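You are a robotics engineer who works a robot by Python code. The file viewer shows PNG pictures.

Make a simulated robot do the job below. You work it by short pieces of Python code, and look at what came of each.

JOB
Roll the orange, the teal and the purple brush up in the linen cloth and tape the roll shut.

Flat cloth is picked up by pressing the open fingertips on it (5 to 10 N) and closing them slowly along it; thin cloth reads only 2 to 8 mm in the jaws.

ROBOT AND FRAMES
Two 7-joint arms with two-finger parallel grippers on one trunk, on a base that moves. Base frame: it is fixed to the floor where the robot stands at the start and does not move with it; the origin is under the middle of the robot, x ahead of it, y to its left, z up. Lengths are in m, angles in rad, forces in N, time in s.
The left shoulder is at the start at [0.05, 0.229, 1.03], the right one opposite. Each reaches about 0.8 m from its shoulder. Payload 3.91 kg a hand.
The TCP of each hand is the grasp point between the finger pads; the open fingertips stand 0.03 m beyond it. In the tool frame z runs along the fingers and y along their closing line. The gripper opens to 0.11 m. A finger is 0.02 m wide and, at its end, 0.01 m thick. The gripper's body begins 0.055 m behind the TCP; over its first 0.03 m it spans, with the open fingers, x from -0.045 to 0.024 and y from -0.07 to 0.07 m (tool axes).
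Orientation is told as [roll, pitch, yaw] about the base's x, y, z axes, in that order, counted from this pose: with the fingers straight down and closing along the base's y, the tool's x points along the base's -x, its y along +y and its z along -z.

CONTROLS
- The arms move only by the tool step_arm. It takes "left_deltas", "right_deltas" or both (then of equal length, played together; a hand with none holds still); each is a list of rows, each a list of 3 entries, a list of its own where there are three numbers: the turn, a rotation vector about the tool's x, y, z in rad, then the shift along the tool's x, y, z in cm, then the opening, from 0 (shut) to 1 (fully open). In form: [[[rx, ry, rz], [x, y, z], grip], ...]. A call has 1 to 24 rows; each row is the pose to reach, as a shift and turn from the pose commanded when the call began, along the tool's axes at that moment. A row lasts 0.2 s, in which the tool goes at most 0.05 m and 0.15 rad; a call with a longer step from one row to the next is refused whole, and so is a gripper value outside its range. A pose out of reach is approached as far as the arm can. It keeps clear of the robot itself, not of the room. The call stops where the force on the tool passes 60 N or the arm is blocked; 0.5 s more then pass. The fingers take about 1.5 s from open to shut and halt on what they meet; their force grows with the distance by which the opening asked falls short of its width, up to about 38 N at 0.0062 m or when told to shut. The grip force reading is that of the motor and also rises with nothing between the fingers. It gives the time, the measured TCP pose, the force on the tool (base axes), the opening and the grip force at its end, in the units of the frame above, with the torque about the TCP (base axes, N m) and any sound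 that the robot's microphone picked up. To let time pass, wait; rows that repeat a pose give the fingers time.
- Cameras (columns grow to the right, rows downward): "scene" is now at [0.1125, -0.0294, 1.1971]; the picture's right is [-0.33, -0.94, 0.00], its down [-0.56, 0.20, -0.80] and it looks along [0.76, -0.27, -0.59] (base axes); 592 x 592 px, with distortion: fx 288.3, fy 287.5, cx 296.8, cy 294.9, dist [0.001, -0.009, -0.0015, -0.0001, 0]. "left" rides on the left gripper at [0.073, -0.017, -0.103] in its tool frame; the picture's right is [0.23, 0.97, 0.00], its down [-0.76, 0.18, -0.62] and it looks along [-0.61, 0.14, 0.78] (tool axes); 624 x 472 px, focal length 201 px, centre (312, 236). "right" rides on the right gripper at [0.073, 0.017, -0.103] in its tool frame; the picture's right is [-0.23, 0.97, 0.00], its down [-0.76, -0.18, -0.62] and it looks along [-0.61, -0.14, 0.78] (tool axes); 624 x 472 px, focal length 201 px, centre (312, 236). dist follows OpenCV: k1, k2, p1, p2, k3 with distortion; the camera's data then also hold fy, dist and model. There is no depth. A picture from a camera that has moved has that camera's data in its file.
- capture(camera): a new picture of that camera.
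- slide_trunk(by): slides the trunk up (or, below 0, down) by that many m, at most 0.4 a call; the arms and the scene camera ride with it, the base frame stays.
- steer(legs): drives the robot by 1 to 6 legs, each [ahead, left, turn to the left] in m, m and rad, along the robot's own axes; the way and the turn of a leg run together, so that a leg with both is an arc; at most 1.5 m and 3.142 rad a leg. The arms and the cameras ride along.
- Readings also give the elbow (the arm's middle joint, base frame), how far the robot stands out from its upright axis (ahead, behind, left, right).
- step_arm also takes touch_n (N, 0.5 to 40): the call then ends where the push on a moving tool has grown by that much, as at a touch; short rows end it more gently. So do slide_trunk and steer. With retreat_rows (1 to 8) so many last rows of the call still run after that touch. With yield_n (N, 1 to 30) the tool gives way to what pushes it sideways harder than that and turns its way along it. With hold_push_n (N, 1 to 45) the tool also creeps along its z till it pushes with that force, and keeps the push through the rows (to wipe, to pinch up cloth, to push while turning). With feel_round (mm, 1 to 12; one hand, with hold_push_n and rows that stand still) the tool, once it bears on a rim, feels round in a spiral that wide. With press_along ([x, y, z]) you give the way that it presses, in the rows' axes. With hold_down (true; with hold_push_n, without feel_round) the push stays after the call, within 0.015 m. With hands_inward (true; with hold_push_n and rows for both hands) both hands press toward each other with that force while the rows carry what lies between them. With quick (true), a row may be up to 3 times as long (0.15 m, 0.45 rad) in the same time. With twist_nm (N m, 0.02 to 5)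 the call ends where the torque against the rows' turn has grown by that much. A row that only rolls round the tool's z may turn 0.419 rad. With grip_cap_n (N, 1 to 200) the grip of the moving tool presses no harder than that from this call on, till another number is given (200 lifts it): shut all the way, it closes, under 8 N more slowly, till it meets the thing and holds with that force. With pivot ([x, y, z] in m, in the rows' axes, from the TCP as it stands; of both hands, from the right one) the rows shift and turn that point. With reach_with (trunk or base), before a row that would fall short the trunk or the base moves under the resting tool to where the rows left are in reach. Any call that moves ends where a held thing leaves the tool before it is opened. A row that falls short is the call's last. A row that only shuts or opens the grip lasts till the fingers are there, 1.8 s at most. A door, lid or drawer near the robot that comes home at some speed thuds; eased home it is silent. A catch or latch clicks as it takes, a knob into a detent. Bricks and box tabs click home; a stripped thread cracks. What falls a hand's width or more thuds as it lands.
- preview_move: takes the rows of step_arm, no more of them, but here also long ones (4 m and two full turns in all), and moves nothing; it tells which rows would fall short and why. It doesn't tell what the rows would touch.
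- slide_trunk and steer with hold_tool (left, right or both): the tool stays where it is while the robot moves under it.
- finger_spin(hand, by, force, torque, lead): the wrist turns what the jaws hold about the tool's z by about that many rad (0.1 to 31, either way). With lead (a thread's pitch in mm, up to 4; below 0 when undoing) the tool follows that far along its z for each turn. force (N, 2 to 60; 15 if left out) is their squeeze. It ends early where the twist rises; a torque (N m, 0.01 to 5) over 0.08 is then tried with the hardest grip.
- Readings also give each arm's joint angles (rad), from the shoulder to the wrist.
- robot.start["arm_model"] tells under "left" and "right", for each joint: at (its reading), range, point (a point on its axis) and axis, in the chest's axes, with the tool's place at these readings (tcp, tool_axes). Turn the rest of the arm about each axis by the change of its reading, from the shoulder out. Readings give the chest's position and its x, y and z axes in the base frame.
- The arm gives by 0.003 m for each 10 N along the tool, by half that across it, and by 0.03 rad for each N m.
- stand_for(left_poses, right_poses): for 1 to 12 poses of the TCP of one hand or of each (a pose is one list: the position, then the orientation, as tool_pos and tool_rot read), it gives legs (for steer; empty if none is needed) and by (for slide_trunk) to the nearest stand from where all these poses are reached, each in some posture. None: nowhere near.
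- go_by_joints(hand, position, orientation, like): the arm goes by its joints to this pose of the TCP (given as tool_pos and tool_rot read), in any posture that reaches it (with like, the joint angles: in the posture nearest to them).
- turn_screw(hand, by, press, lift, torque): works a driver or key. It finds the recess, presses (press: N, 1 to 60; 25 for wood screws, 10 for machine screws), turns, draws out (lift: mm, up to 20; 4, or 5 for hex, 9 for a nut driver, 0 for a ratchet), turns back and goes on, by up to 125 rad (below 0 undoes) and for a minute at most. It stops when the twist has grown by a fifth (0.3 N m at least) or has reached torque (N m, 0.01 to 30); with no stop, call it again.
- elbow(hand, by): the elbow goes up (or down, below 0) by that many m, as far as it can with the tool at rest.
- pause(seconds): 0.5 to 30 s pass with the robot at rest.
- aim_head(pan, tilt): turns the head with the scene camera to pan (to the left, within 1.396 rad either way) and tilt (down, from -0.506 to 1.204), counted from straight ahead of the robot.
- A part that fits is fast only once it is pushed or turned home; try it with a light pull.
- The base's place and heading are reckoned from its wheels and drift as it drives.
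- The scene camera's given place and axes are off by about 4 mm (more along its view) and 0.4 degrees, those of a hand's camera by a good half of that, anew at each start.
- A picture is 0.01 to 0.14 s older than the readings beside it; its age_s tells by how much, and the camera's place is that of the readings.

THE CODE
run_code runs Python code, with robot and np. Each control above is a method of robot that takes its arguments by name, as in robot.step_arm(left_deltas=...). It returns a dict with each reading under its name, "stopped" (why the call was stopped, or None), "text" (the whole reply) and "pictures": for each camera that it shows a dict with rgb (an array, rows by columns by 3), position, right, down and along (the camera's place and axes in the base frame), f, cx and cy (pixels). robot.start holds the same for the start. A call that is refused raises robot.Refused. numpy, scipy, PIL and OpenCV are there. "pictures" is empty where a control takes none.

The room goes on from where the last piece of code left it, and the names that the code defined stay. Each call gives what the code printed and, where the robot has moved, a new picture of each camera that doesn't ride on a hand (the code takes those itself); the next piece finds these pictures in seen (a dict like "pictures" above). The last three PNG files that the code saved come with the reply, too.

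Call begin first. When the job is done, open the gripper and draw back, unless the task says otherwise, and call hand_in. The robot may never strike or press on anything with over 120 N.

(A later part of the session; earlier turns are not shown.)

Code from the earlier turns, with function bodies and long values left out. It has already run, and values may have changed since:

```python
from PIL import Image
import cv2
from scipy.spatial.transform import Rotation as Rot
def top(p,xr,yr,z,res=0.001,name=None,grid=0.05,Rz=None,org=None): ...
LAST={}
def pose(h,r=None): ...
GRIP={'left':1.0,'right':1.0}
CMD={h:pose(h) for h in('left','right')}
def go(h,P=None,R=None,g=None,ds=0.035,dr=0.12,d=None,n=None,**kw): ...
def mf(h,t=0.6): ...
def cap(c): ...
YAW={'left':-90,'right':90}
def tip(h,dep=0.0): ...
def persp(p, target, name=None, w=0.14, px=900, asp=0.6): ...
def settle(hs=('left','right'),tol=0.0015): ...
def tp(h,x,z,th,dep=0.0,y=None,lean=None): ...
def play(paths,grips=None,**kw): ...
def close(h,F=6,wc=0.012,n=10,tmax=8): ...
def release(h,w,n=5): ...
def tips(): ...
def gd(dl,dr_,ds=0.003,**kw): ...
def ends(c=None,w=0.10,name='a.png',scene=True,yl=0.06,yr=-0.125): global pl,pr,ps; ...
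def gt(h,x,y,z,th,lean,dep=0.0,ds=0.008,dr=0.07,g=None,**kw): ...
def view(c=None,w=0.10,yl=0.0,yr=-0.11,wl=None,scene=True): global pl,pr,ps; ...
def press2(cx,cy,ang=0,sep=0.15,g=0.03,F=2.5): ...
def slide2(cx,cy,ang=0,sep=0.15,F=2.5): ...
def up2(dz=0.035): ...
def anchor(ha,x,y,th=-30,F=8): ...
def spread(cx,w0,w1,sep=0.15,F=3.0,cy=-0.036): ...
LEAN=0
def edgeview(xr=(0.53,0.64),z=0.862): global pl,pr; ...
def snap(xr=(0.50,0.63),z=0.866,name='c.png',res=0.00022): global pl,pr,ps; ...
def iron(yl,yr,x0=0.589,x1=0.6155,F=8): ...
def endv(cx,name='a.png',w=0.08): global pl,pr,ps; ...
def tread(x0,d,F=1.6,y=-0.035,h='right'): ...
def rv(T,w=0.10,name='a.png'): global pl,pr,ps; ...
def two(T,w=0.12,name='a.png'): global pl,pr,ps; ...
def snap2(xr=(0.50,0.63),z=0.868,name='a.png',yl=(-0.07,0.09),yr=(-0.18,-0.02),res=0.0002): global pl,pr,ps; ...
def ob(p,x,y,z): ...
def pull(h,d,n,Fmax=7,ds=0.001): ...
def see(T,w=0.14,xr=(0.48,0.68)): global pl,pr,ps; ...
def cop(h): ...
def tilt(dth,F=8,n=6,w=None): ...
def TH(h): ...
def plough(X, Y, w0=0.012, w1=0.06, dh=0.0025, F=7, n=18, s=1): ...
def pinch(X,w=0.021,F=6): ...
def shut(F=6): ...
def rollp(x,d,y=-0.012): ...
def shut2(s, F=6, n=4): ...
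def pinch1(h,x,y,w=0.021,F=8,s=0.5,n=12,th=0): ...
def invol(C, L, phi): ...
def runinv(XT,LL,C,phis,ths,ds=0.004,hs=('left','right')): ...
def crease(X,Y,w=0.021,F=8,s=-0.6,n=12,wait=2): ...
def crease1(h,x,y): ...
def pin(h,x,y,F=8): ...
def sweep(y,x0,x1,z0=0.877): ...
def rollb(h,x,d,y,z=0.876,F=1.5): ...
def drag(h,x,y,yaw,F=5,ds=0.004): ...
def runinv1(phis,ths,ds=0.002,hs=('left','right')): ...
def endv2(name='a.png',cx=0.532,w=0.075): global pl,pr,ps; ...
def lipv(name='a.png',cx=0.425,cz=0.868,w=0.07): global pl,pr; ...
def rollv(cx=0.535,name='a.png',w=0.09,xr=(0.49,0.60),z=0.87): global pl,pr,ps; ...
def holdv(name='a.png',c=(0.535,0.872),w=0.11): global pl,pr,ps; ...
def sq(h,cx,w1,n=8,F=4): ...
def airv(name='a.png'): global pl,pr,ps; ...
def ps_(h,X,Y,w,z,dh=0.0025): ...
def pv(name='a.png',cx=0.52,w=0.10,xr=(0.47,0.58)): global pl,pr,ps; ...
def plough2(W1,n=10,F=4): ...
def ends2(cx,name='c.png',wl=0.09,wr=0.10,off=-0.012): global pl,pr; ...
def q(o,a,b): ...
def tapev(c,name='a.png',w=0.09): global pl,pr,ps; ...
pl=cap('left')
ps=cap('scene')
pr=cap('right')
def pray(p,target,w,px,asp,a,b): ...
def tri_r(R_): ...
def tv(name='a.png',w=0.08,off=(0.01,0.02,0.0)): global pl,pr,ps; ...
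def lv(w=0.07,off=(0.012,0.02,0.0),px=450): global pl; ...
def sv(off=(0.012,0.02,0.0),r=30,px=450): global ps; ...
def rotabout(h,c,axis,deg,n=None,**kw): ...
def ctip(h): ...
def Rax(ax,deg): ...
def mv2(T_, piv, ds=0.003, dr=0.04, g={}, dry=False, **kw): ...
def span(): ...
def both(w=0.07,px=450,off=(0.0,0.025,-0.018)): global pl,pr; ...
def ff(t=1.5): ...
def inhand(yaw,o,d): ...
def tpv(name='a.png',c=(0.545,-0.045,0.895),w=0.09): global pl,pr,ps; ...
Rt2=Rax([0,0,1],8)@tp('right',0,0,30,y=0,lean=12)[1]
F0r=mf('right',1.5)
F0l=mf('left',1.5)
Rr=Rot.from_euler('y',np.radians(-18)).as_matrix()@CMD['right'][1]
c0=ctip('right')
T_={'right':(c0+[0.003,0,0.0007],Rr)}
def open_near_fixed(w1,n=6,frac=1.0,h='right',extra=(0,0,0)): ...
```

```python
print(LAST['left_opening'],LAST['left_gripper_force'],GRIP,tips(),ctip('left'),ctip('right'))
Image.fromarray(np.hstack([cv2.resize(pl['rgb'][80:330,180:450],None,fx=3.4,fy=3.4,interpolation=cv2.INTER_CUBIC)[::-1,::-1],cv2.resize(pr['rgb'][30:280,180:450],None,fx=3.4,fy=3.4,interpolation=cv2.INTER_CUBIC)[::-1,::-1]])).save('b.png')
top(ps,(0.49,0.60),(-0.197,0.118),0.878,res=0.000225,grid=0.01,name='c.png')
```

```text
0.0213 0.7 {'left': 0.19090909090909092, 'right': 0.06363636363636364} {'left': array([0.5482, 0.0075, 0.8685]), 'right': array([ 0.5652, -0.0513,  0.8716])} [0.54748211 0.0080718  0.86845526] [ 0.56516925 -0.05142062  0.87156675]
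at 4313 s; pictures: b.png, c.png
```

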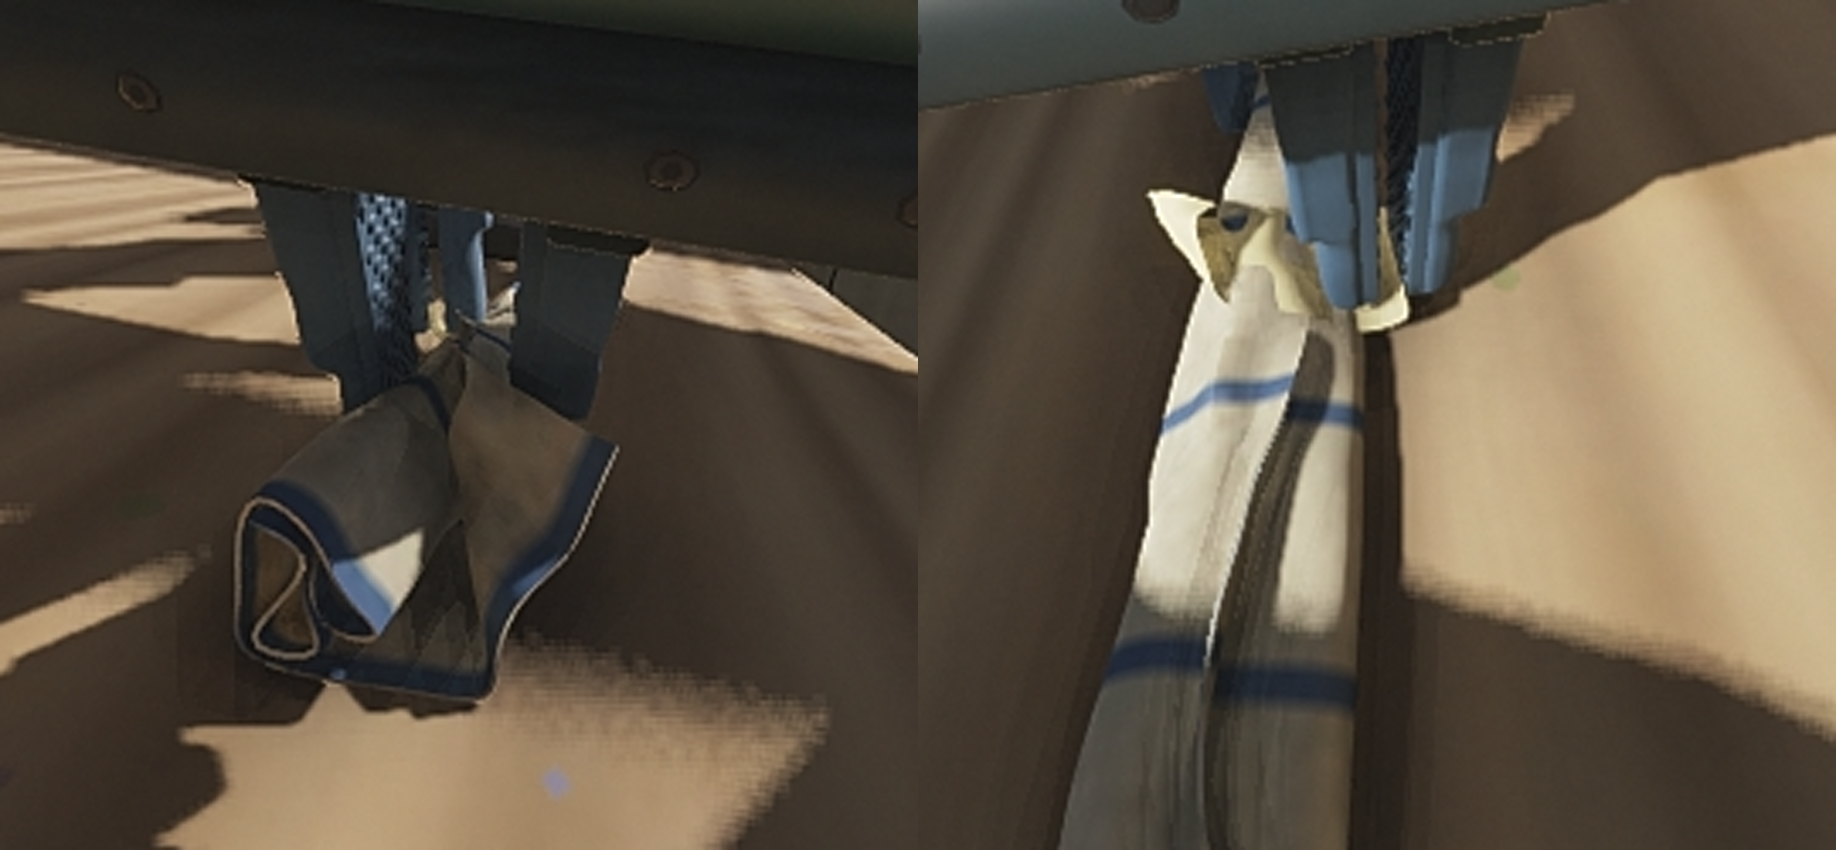

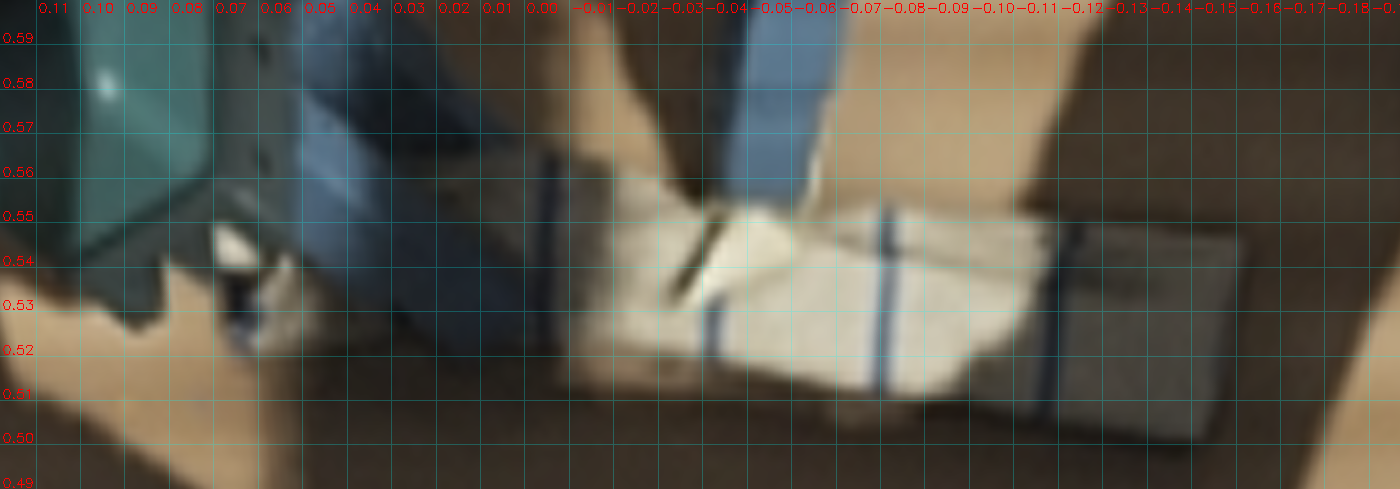

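```python
GRIP['right']=LAST['right_opening']/0.11
open_near_fixed(0.012,n=6)
tpv('a.png',c=(0.56,-0.05,0.878),w=0.07)
```

```text
[ 0.5689 -0.0513  0.8704] 0.0123 0.0 [ 0.61 -0.15 -0.05]
at 4317 s; pictures: scene, a.png
```

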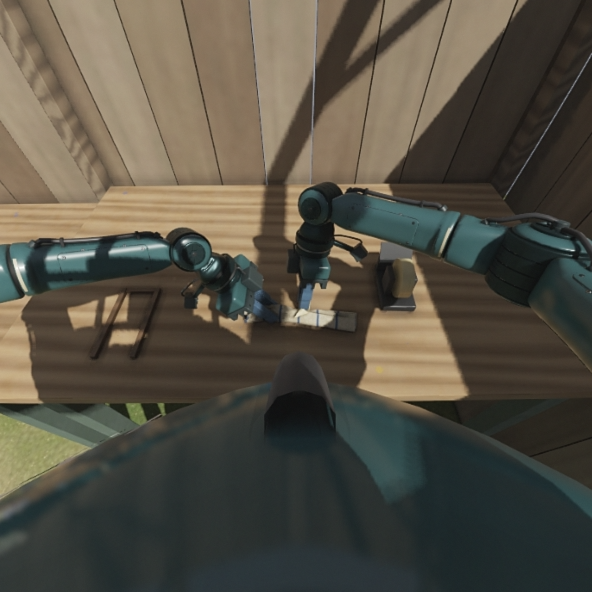

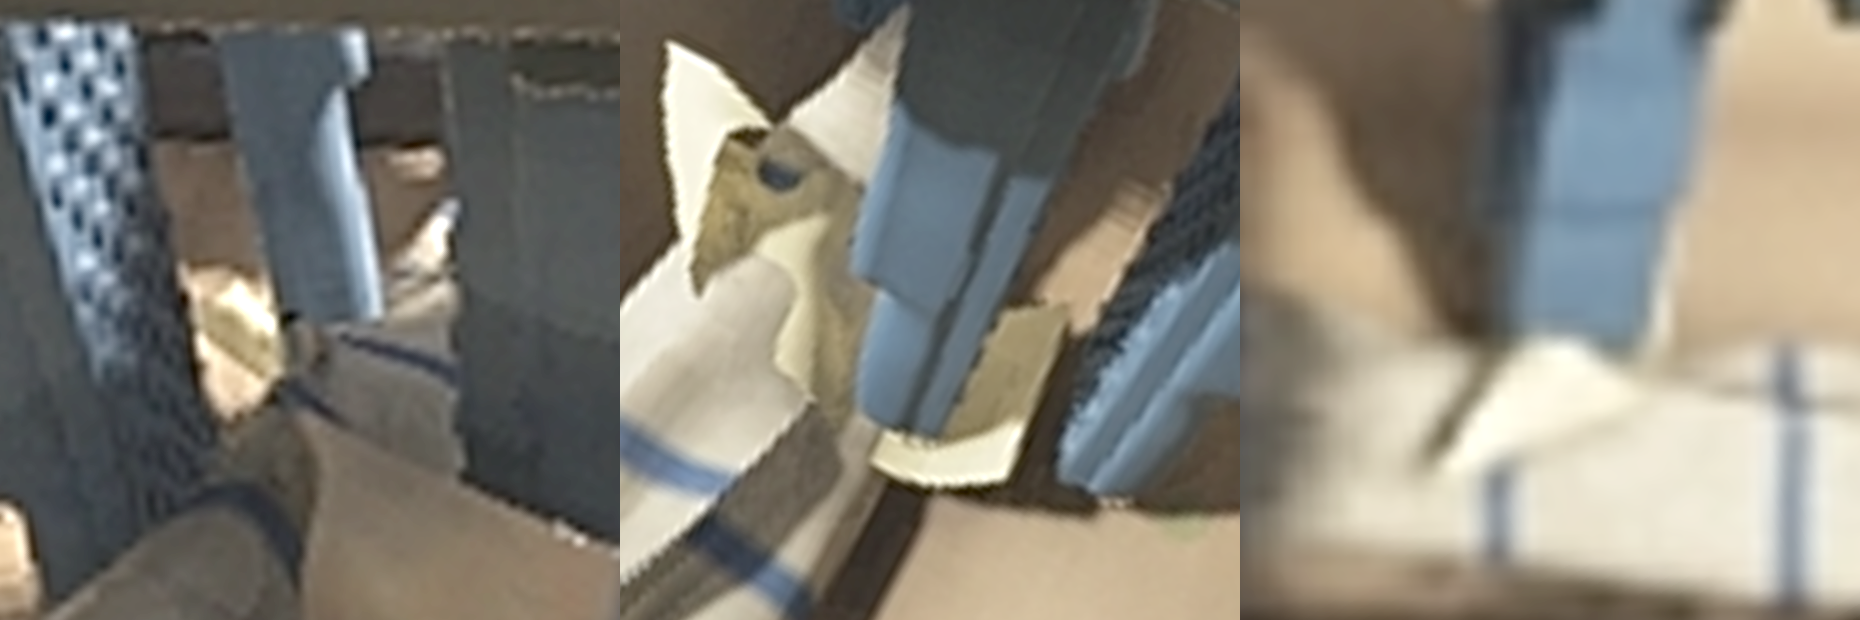

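```python
open_near_fixed(0.020,n=5,extra=(0,0,0.001))
go('right',d=[0.001,0,0.008],ds=0.002)
print(tip('right'),mf('right',1.0)-F0r)
tpv('a.png',c=(0.555,-0.05,0.878),w=0.08)
```

```text
[ 0.5725 -0.0491  0.8716] 0.0202 0.0 [ 0.42 -0.26 -0.22]
[ 0.5747 -0.0491  0.8785] [ 0.34 -0.3  -0.41]
at 4323 s; pictures: scene, a.png
```

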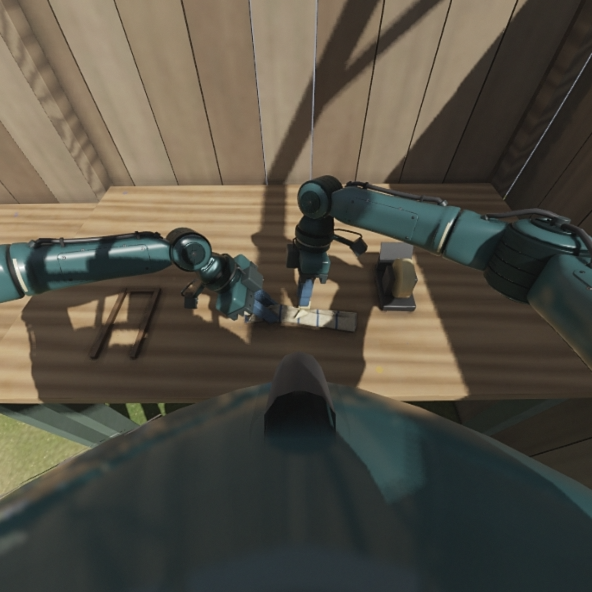

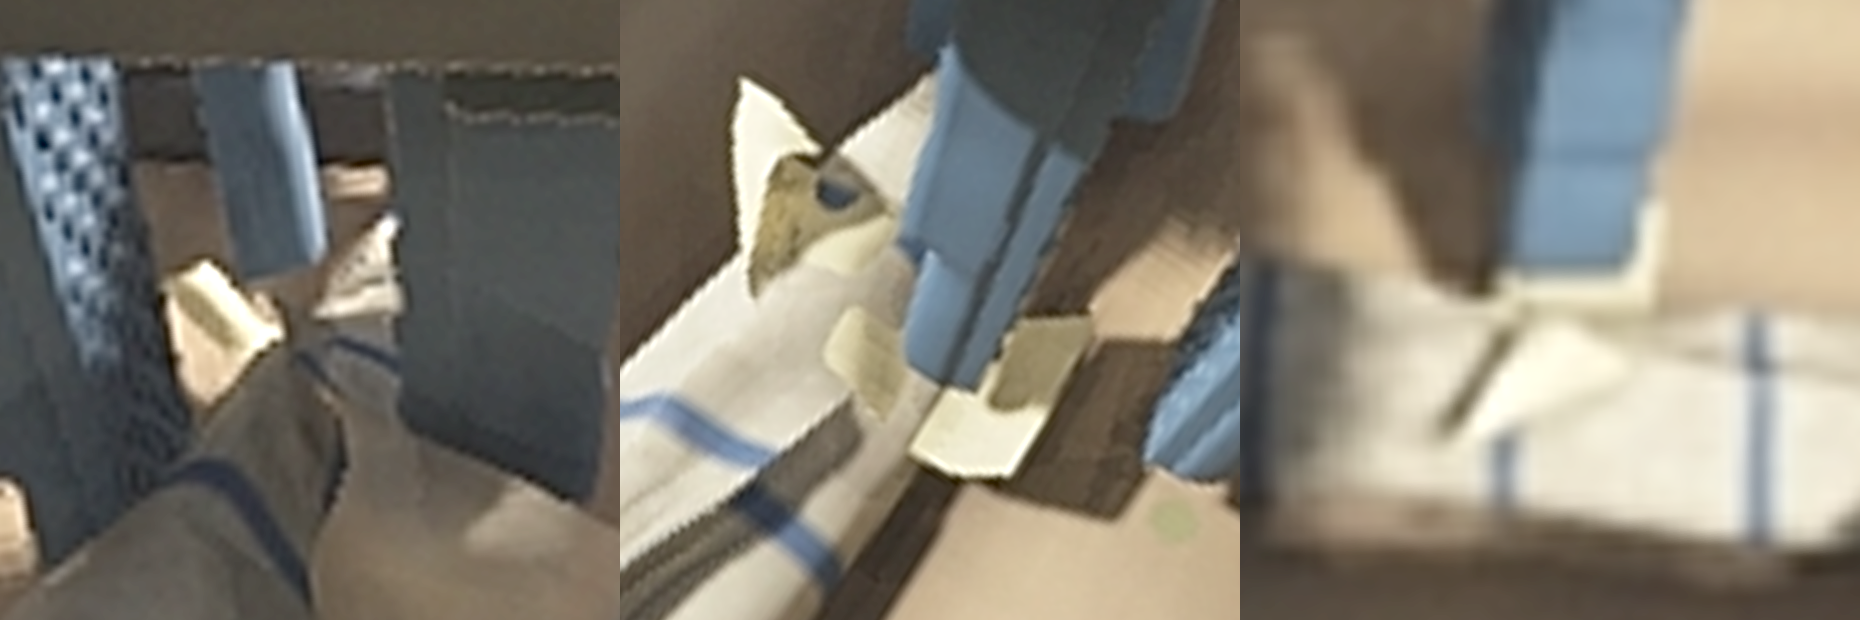

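```python
go('right',d=[0.002,0,0.035],ds=0.006)
gt('right',0.545,-0.035,0.925,0,20,g=0.105,ds=0.01)
settle()
pr1=cap('right');pl1=cap('left');ps=cap('scene');print(pr1['position'])
gt('right',0.545,-0.045,0.925,0,45,g=0.105,ds=0.01)
settle()
pr2=cap('right');print(pr2['position'])
c=(0.55,-0.052,0.878)
Image.fromarray(np.hstack([persp(pr1,c,w=0.08,px=620,asp=1),persp(pr2,c,w=0.08,px=620,asp=1),persp(pl1,c,w=0.08,px=620,asp=1)])).save('a.png')
top(ps,(0.49,0.60),(-0.197,0.118),0.878,res=0.000225,grid=0.01,name='c.png')
```

```text
[ 0.53119156 -0.14880485  1.02609435]
[ 0.53017767 -0.1910244   0.96870213]
at 4329 s; pictures: scene, a.png, c.png
```

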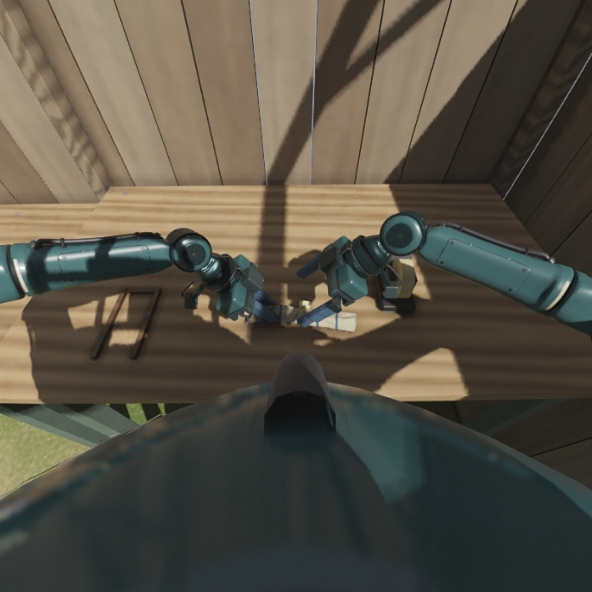

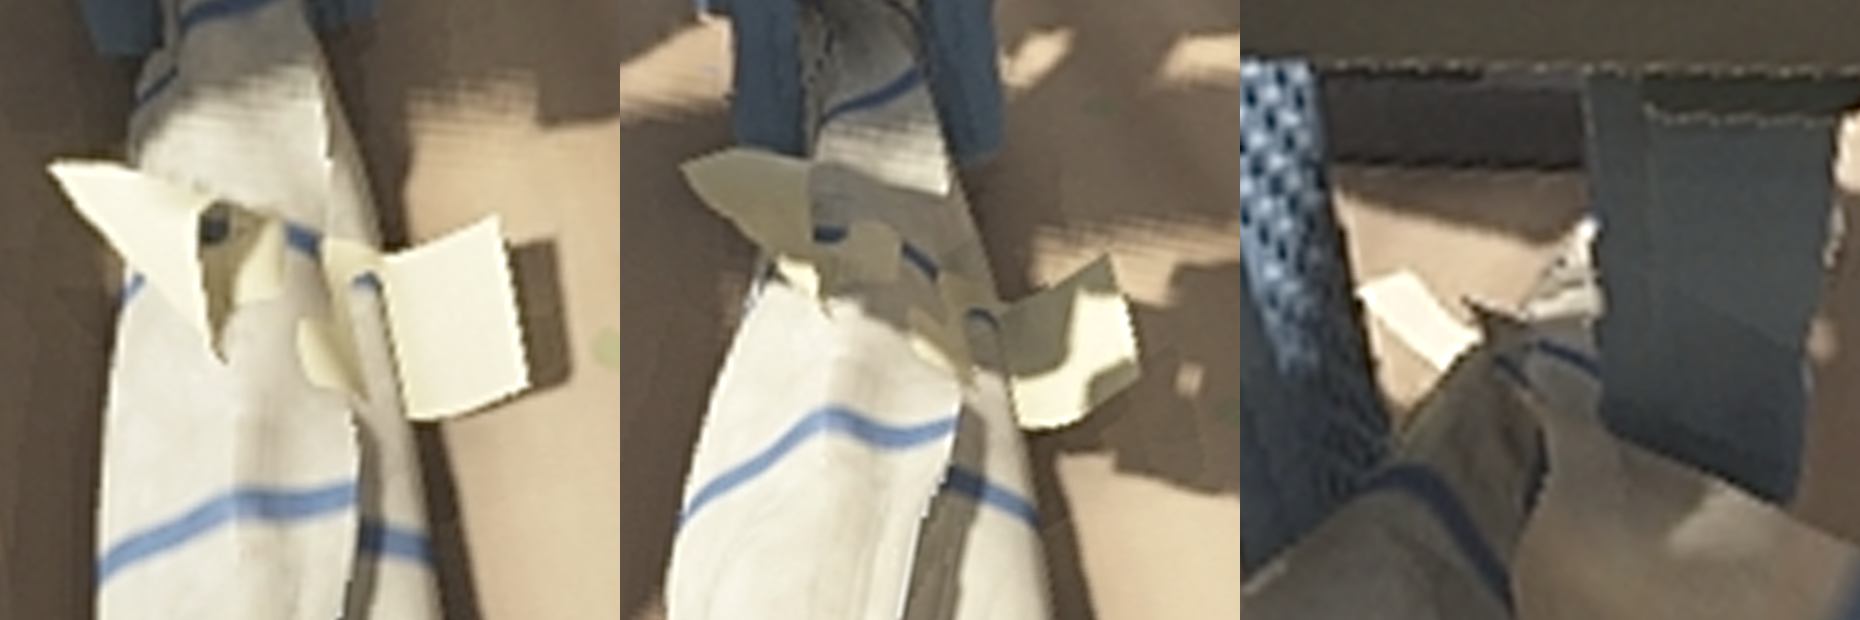

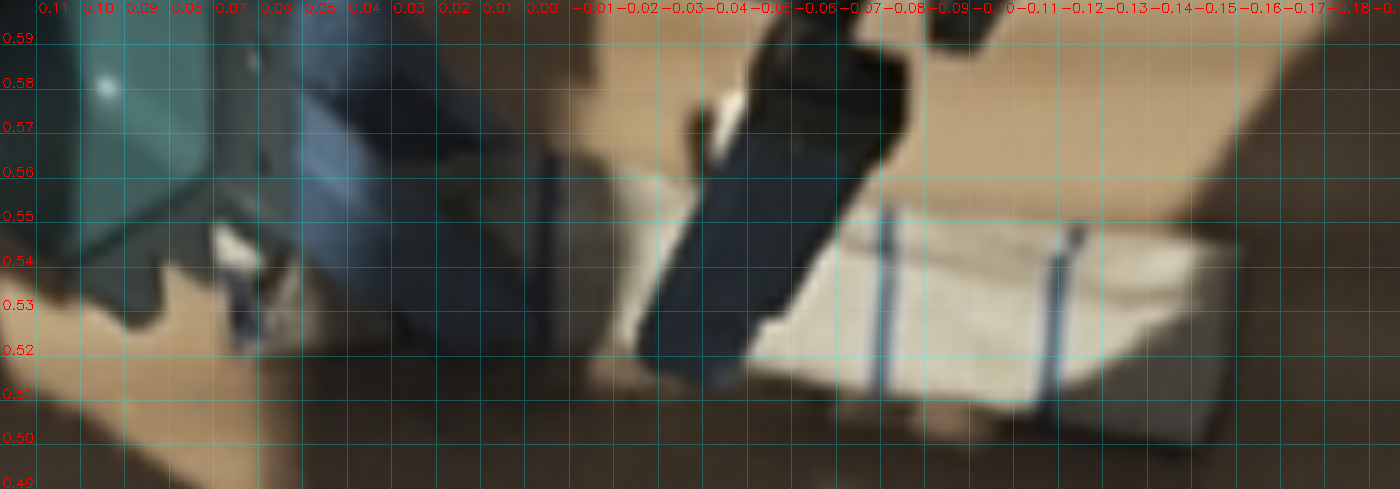

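```python
gt('right',0.49,-0.035,0.915,0,25,g=0.06,ds=0.01)
settle()
pr3=cap('right');print(pr3['position'])
gt('right',0.485,-0.035,0.895,0,45,g=0.03,ds=0.01)
settle()
pr4=cap('right');print(pr4['position'])
ps=cap('scene')
c=(0.543,-0.048,0.885)
Image.fromarray(np.vstack([np.hstack([persp(pr1,c,w=0.06,px=620,asp=0.9),persp(pr2,c,w=0.06,px=620,asp=0.9),persp(ps,c,w=0.08,px=620,asp=0.9)]),np.hstack([persp(pr3,c,w=0.06,px=620,asp=0.9),persp(pr4,c,w=0.06,px=620,asp=0.9),persp(pl1,c,w=0.06,px=620,asp=0.9)])])).save('a.png')
```

```text
[ 0.47481251 -0.15604466  1.00711363]
[ 0.47092454 -0.18037965  0.93799788]
at 4334 s; pictures: scene, a.png
```

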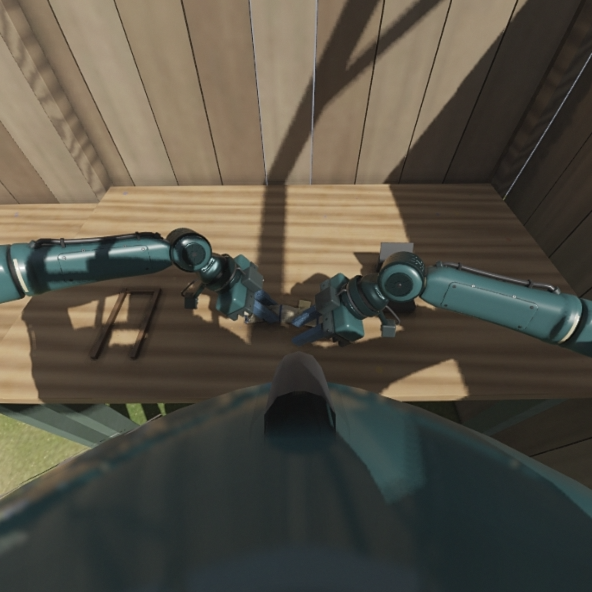

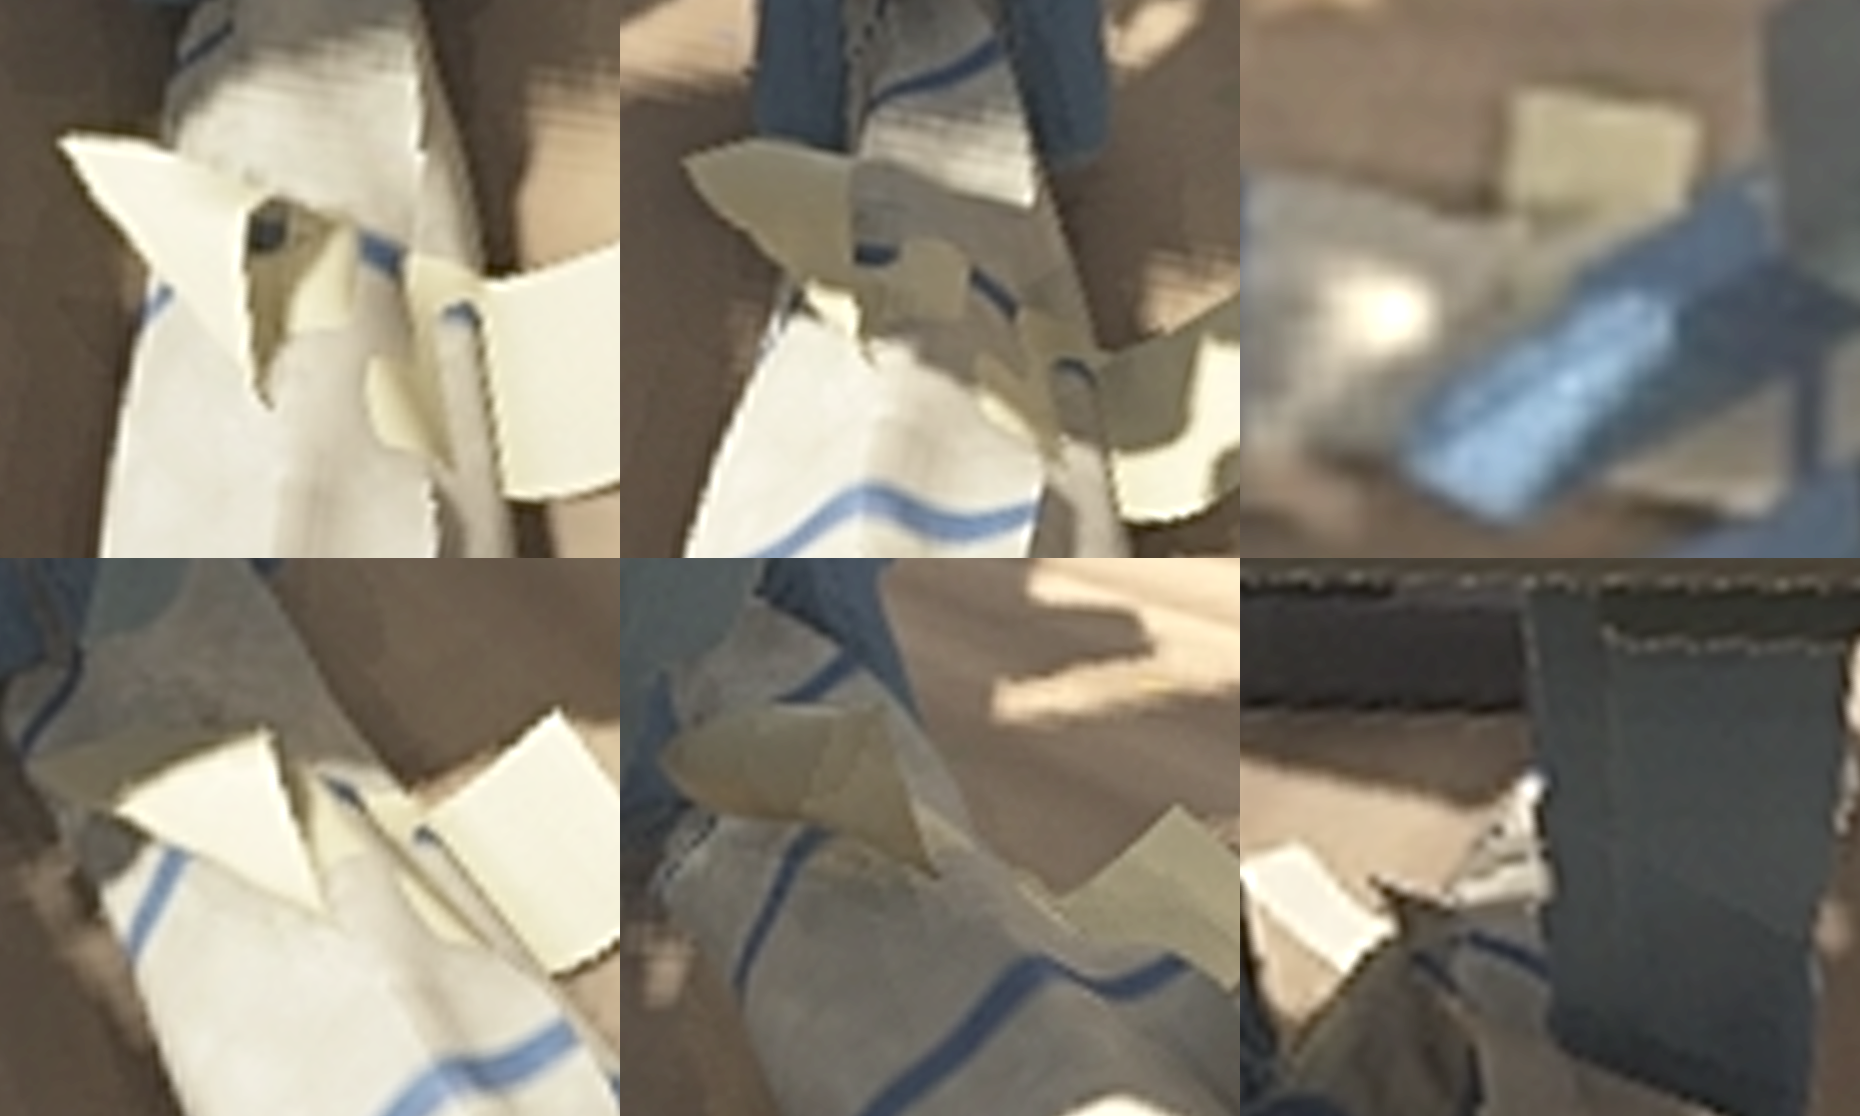

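```python
def prayc(p,target,w,px,asp,u,v):
    o=p['position'];a=np.array(target,float)-o;a/=np.linalg.norm(a)
    r=np.cross(a,[0,0,1.]);r/=np.linalg.norm(r);d=np.cross(a,r)
    P=np.array(target)+(u/px-0.5)*w*r+(v/px-0.5*asp)*w*d
    e=P-o;return o,e/np.linalg.norm(e)
def tric(L):
    A=np.zeros((3,3));b=np.zeros(3)
    for o,d in L:
        M=np.eye(3)-np.outer(d,d);A+=M;b+=M@o
    P=np.linalg.solve(A,b);return P.round(4),[round(float(np.linalg.norm(np.cross(P-o,d))),4) for o,d in L]
V=[pr1,pr2,pr3,pr4]
for nm,uv in dict(A=[(60,140),(62,162),(28,210),(42,204)],B=[(250,200),(236,150),(265,175),(260,145)],C=[(268,405),(252,360),(325,357),(315,320)],
                  seamR=[(455,470),(440,460),(490,390),None],farL=[None,None,(557,150),(555,245)],stripe=[(270,235),(255,255),None,None],rootL=[(478,280),(480,350),(420,268),None]).items():
    print(nm,tric([prayc(p,c,0.06,620,0.9,*q) for p,q in zip(V,uv) if q]))
c2=(0.55,-0.052,0.878)
for nm,uv in dict(farL=[(497,216),(487,253)],farR=[(527,387),(518,375)],rootR=[(410,420),(400,428)]).items():
    print(nm,tric([prayc(p,c2,0.08,620,1,*q) for p,q in zip(V,uv) if q]))
```

```text
A (array([ 0.5203, -0.0342,  0.8926]), [0.0001, 0.0013, 0.0013, 0.0009])
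B (array([ 0.5372, -0.049 ,  0.8999]), [0.0004, 0.0011, 0.0013, 0.0006])
C (array([ 0.5371, -0.0607,  0.8857]), [0.0013, 0.0013, 0.002, 0.0005])
seamR (array([ 0.5545, -0.0637,  0.8749]), [0.0012, 0.001, 0.0015])
farL (array([ 0.5778, -0.0416,  0.8812]), [0.0005, 0.0005])
stripe (array([ 0.5389, -0.0418,  0.8845]), [0.0008, 0.0008])
rootL (array([ 0.5618, -0.0403,  0.8709]), [0.0001, 0.0001, 0.0001])
farL (array([ 0.5767, -0.0424,  0.8788]), [0.0008, 0.0008])
farR (array([ 0.5741, -0.0674,  0.8763]), [0.0007, 0.0007])
rootR (array([ 0.5603, -0.0646,  0.8674]), [0.0006, 0.0006])
at 4334 s; pictures: none, as the robot has not moved
```

```python
def ony(p,uv,y0=-0.0425,k=0.08):
    o,d=prayc(p,c,0.06,620,0.9,*uv)
    # plane y=y0-k*(x-0.54)
    t=(y0-k*(o[0]-0.54)-o[1])/(d[1]+k*d[0]);return (o+t*d).round(4)
print('pr1',[ony(pr1,q).tolist() for q in [(145,325),(168,290),(270,235),(365,245),(400,265),(460,315)]])
print('pr3',[ony(pr3,q).tolist() for q in [(133,395),(150,350),(183,295),(335,225),(360,240),(428,275)]])
print('pr4',[ony(pr4,q).tolist() for q in [(120,440),(128,385),(155,325),(188,275)]])
print(YAW,LEAN)
def RW(yaw,th,lean):
    return Rot.from_euler('z',np.radians(yaw)).as_matrix()@tp('right',0.5,0.9,th,y=0,lean=lean)[1]
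print(RW(8,30,12).round(3),Rt2.round(3))
```

```text
pr1 [[0.5263, -0.0414, 0.8703], [0.5291, -0.0416, 0.8765], [0.5397, -0.0425, 0.8853], [0.5491, -0.0432, 0.8832], [0.5527, -0.0435, 0.8797], [0.5594, -0.044, 0.8704]]
pr3 [[0.5262, -0.0414, 0.8721], [0.5284, -0.0416, 0.8776], [0.5323, -0.0419, 0.8834], [0.549, -0.0432, 0.8855], [0.5519, -0.0434, 0.8823], [0.5602, -0.0441, 0.8737]]
pr4 [[0.5253, -0.0413, 0.8691], [0.5264, -0.0414, 0.8748], [0.5293, -0.0416, 0.8806], [0.5328, -0.0419, 0.8852]]
{'left': -90, 'right': 90} 0
[[ 0.033 -0.858 -0.513]
 [-0.983 -0.121  0.138]
 [-0.18   0.5   -0.847]] [[ 0.033 -0.858 -0.513]
 [-0.983 -0.121  0.138]
 [-0.18   0.5   -0.847]]
at 4334 s; pictures: none, as the robot has not moved
```

```python
WW=0.06;pvF={'right':np.array([0,-(WW/2+0.005),0.03])}
def fpos(h='right',pv=None):
    P,R=pose(h);return (P+R@(pvF[h] if pv is None else pv)).round(4)
def fto(x,y,z,R=None,ds=0.003,h='right',pv=None,**kw):
    return mv2({h:((x,y,z),CMD[h][1] if R is None else R)},{h:pvF[h] if pv is None else pv},ds=ds,**kw)
go('right',d=[0,-0.01,0.035],ds=0.012)
Rw=RW(3,15,6)
fto(0.555,-0.049,0.925,Rw,ds=0.012,dr=0.08,g={'right':WW/0.11})
settle();print(fpos(),LAST['right_opening'])
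fto(0.553,-0.049,0.889,ds=0.006);settle();print(fpos())
F0r=mf('right',1.0)
tpv('a.png',c=(0.54,-0.05,0.885),w=0.07)
fto(0.540,-0.049,0.8885,ds=0.002);print(fpos(),mf('right')-F0r)
tpv('b.png',c=(0.54,-0.05,0.885),w=0.07)
```

```text
[ 0.555  -0.0498  0.9249] 0.0598
[ 0.5533 -0.0495  0.8884]
[ 0.5415 -0.049   0.8894] [ 0.57 -0.62 -0.13]
at 4343 s; pictures: scene, a.png, b.png
```

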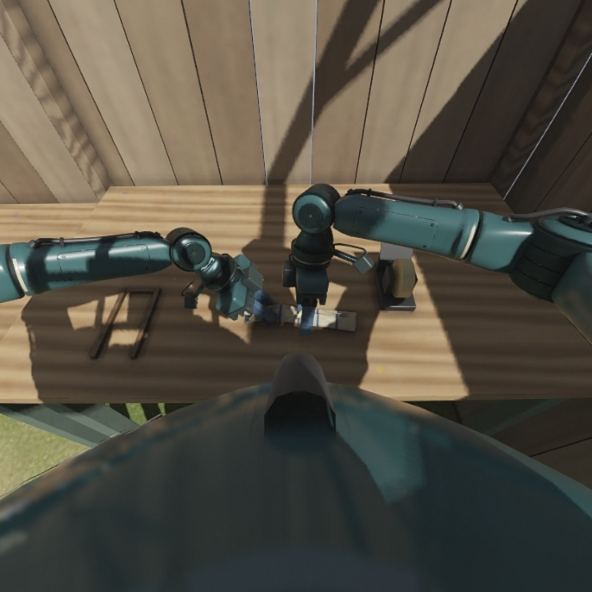

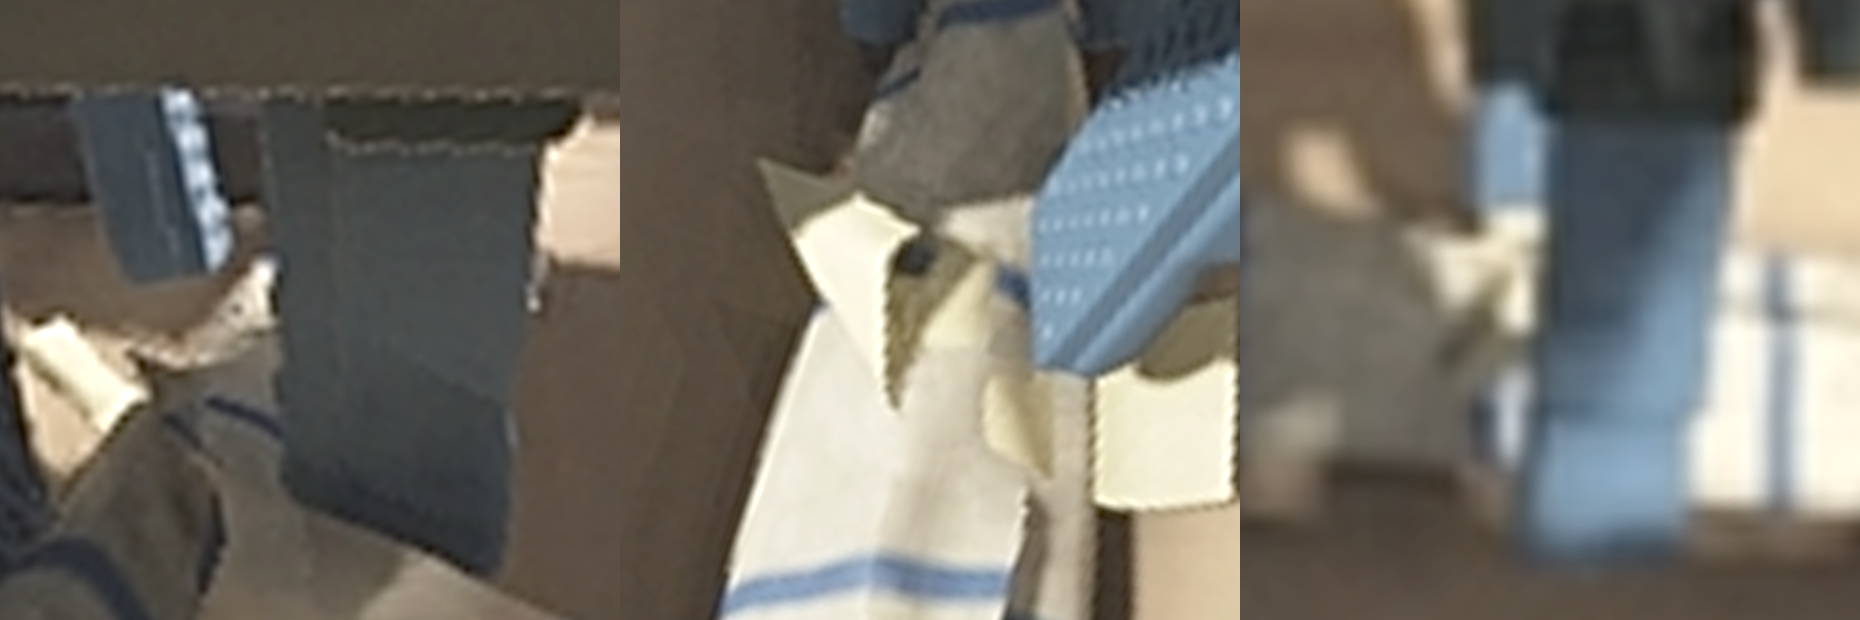

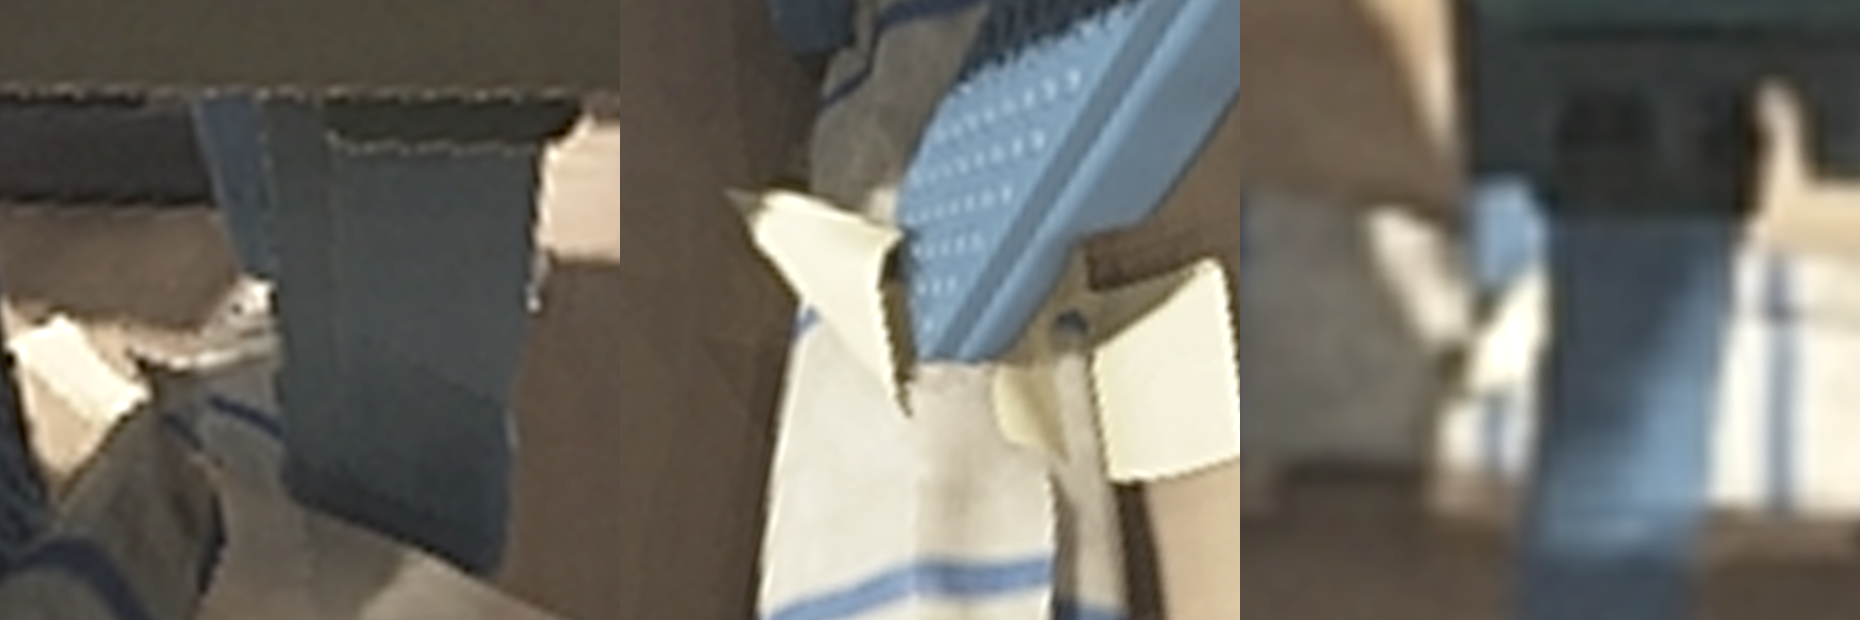

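```python
fto(0.533,-0.050,0.8878,ds=0.0015);print(fpos(),mf('right')-F0r)
tpv('a.png',c=(0.535,-0.05,0.885),w=0.07)
```

```text
[ 0.5346 -0.05    0.8892] [ 0.   -0.63  0.03]
at 4346 s; pictures: scene, a.png
```

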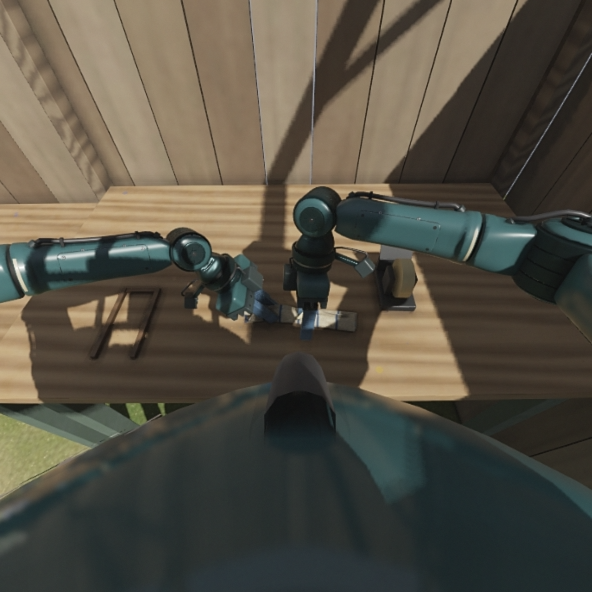

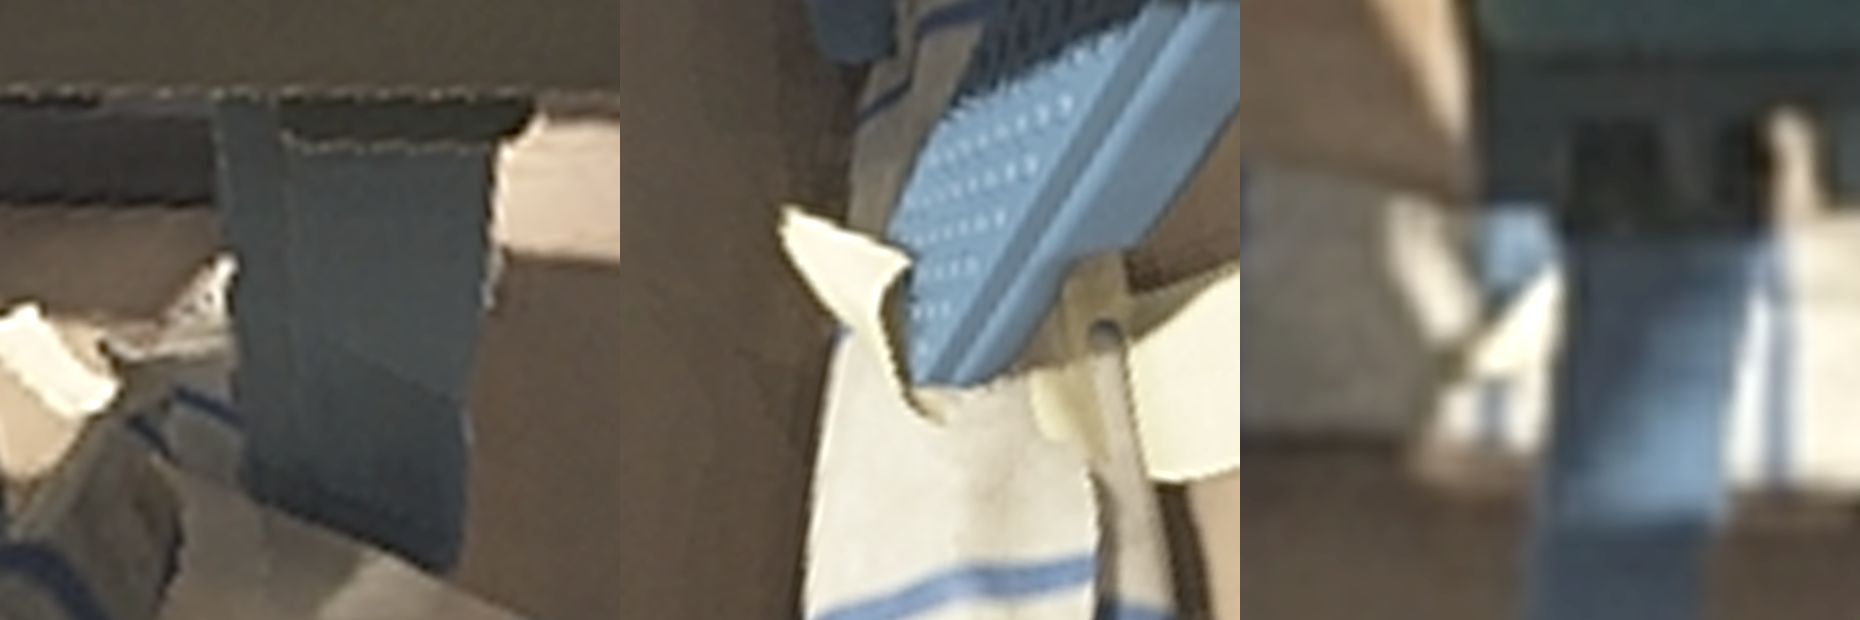

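```python
fto(0.5265,-0.051,0.8855,ds=0.0015);print(fpos(),mf('right')-F0r)
tpv('a.png',c=(0.535,-0.05,0.882),w=0.07)
```

```text
[ 0.5274 -0.0498  0.8854] [ 0.16 -0.32 -0.08]
at 4349 s; pictures: scene, a.png
```

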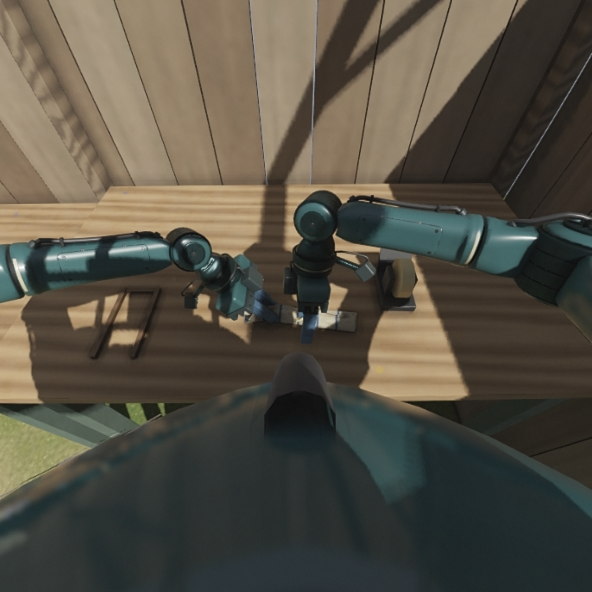

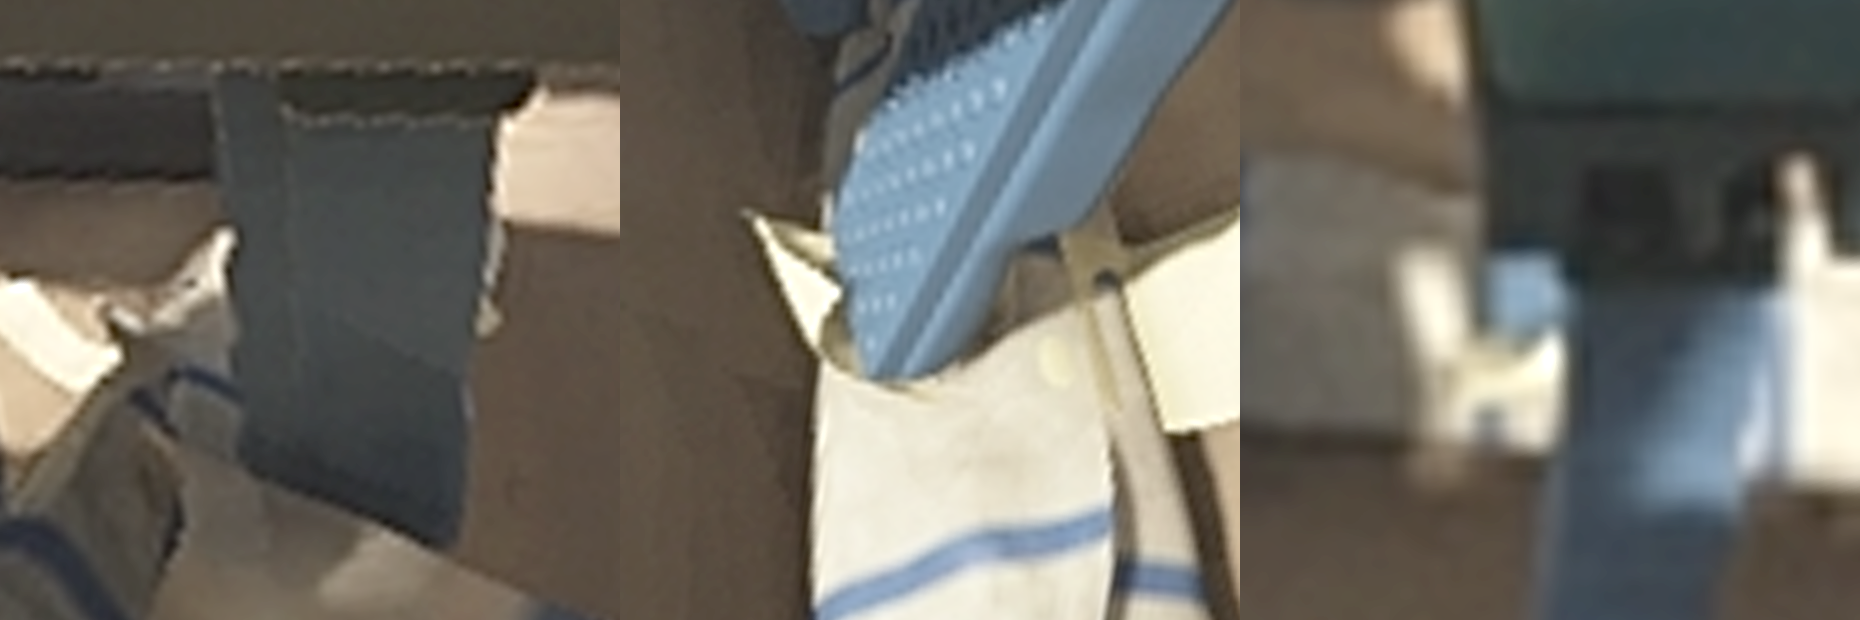

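```python
fto(0.522,-0.051,0.881,ds=0.0015);print(fpos(),mf('right')-F0r)
tpv('a.png',c=(0.53,-0.05,0.88),w=0.07)
fto(0.5195,-0.051,0.875,ds=0.0015);print(fpos(),mf('right')-F0r)
tpv('b.png',c=(0.53,-0.05,0.878),w=0.07)
```

```text
[ 0.5236 -0.0502  0.8812] [-0.18 -0.11  0.26]
[ 0.5197 -0.0499  0.8756] [ 0.19 -0.29  0.19]
at 4353 s; pictures: scene, a.png, b.png
```

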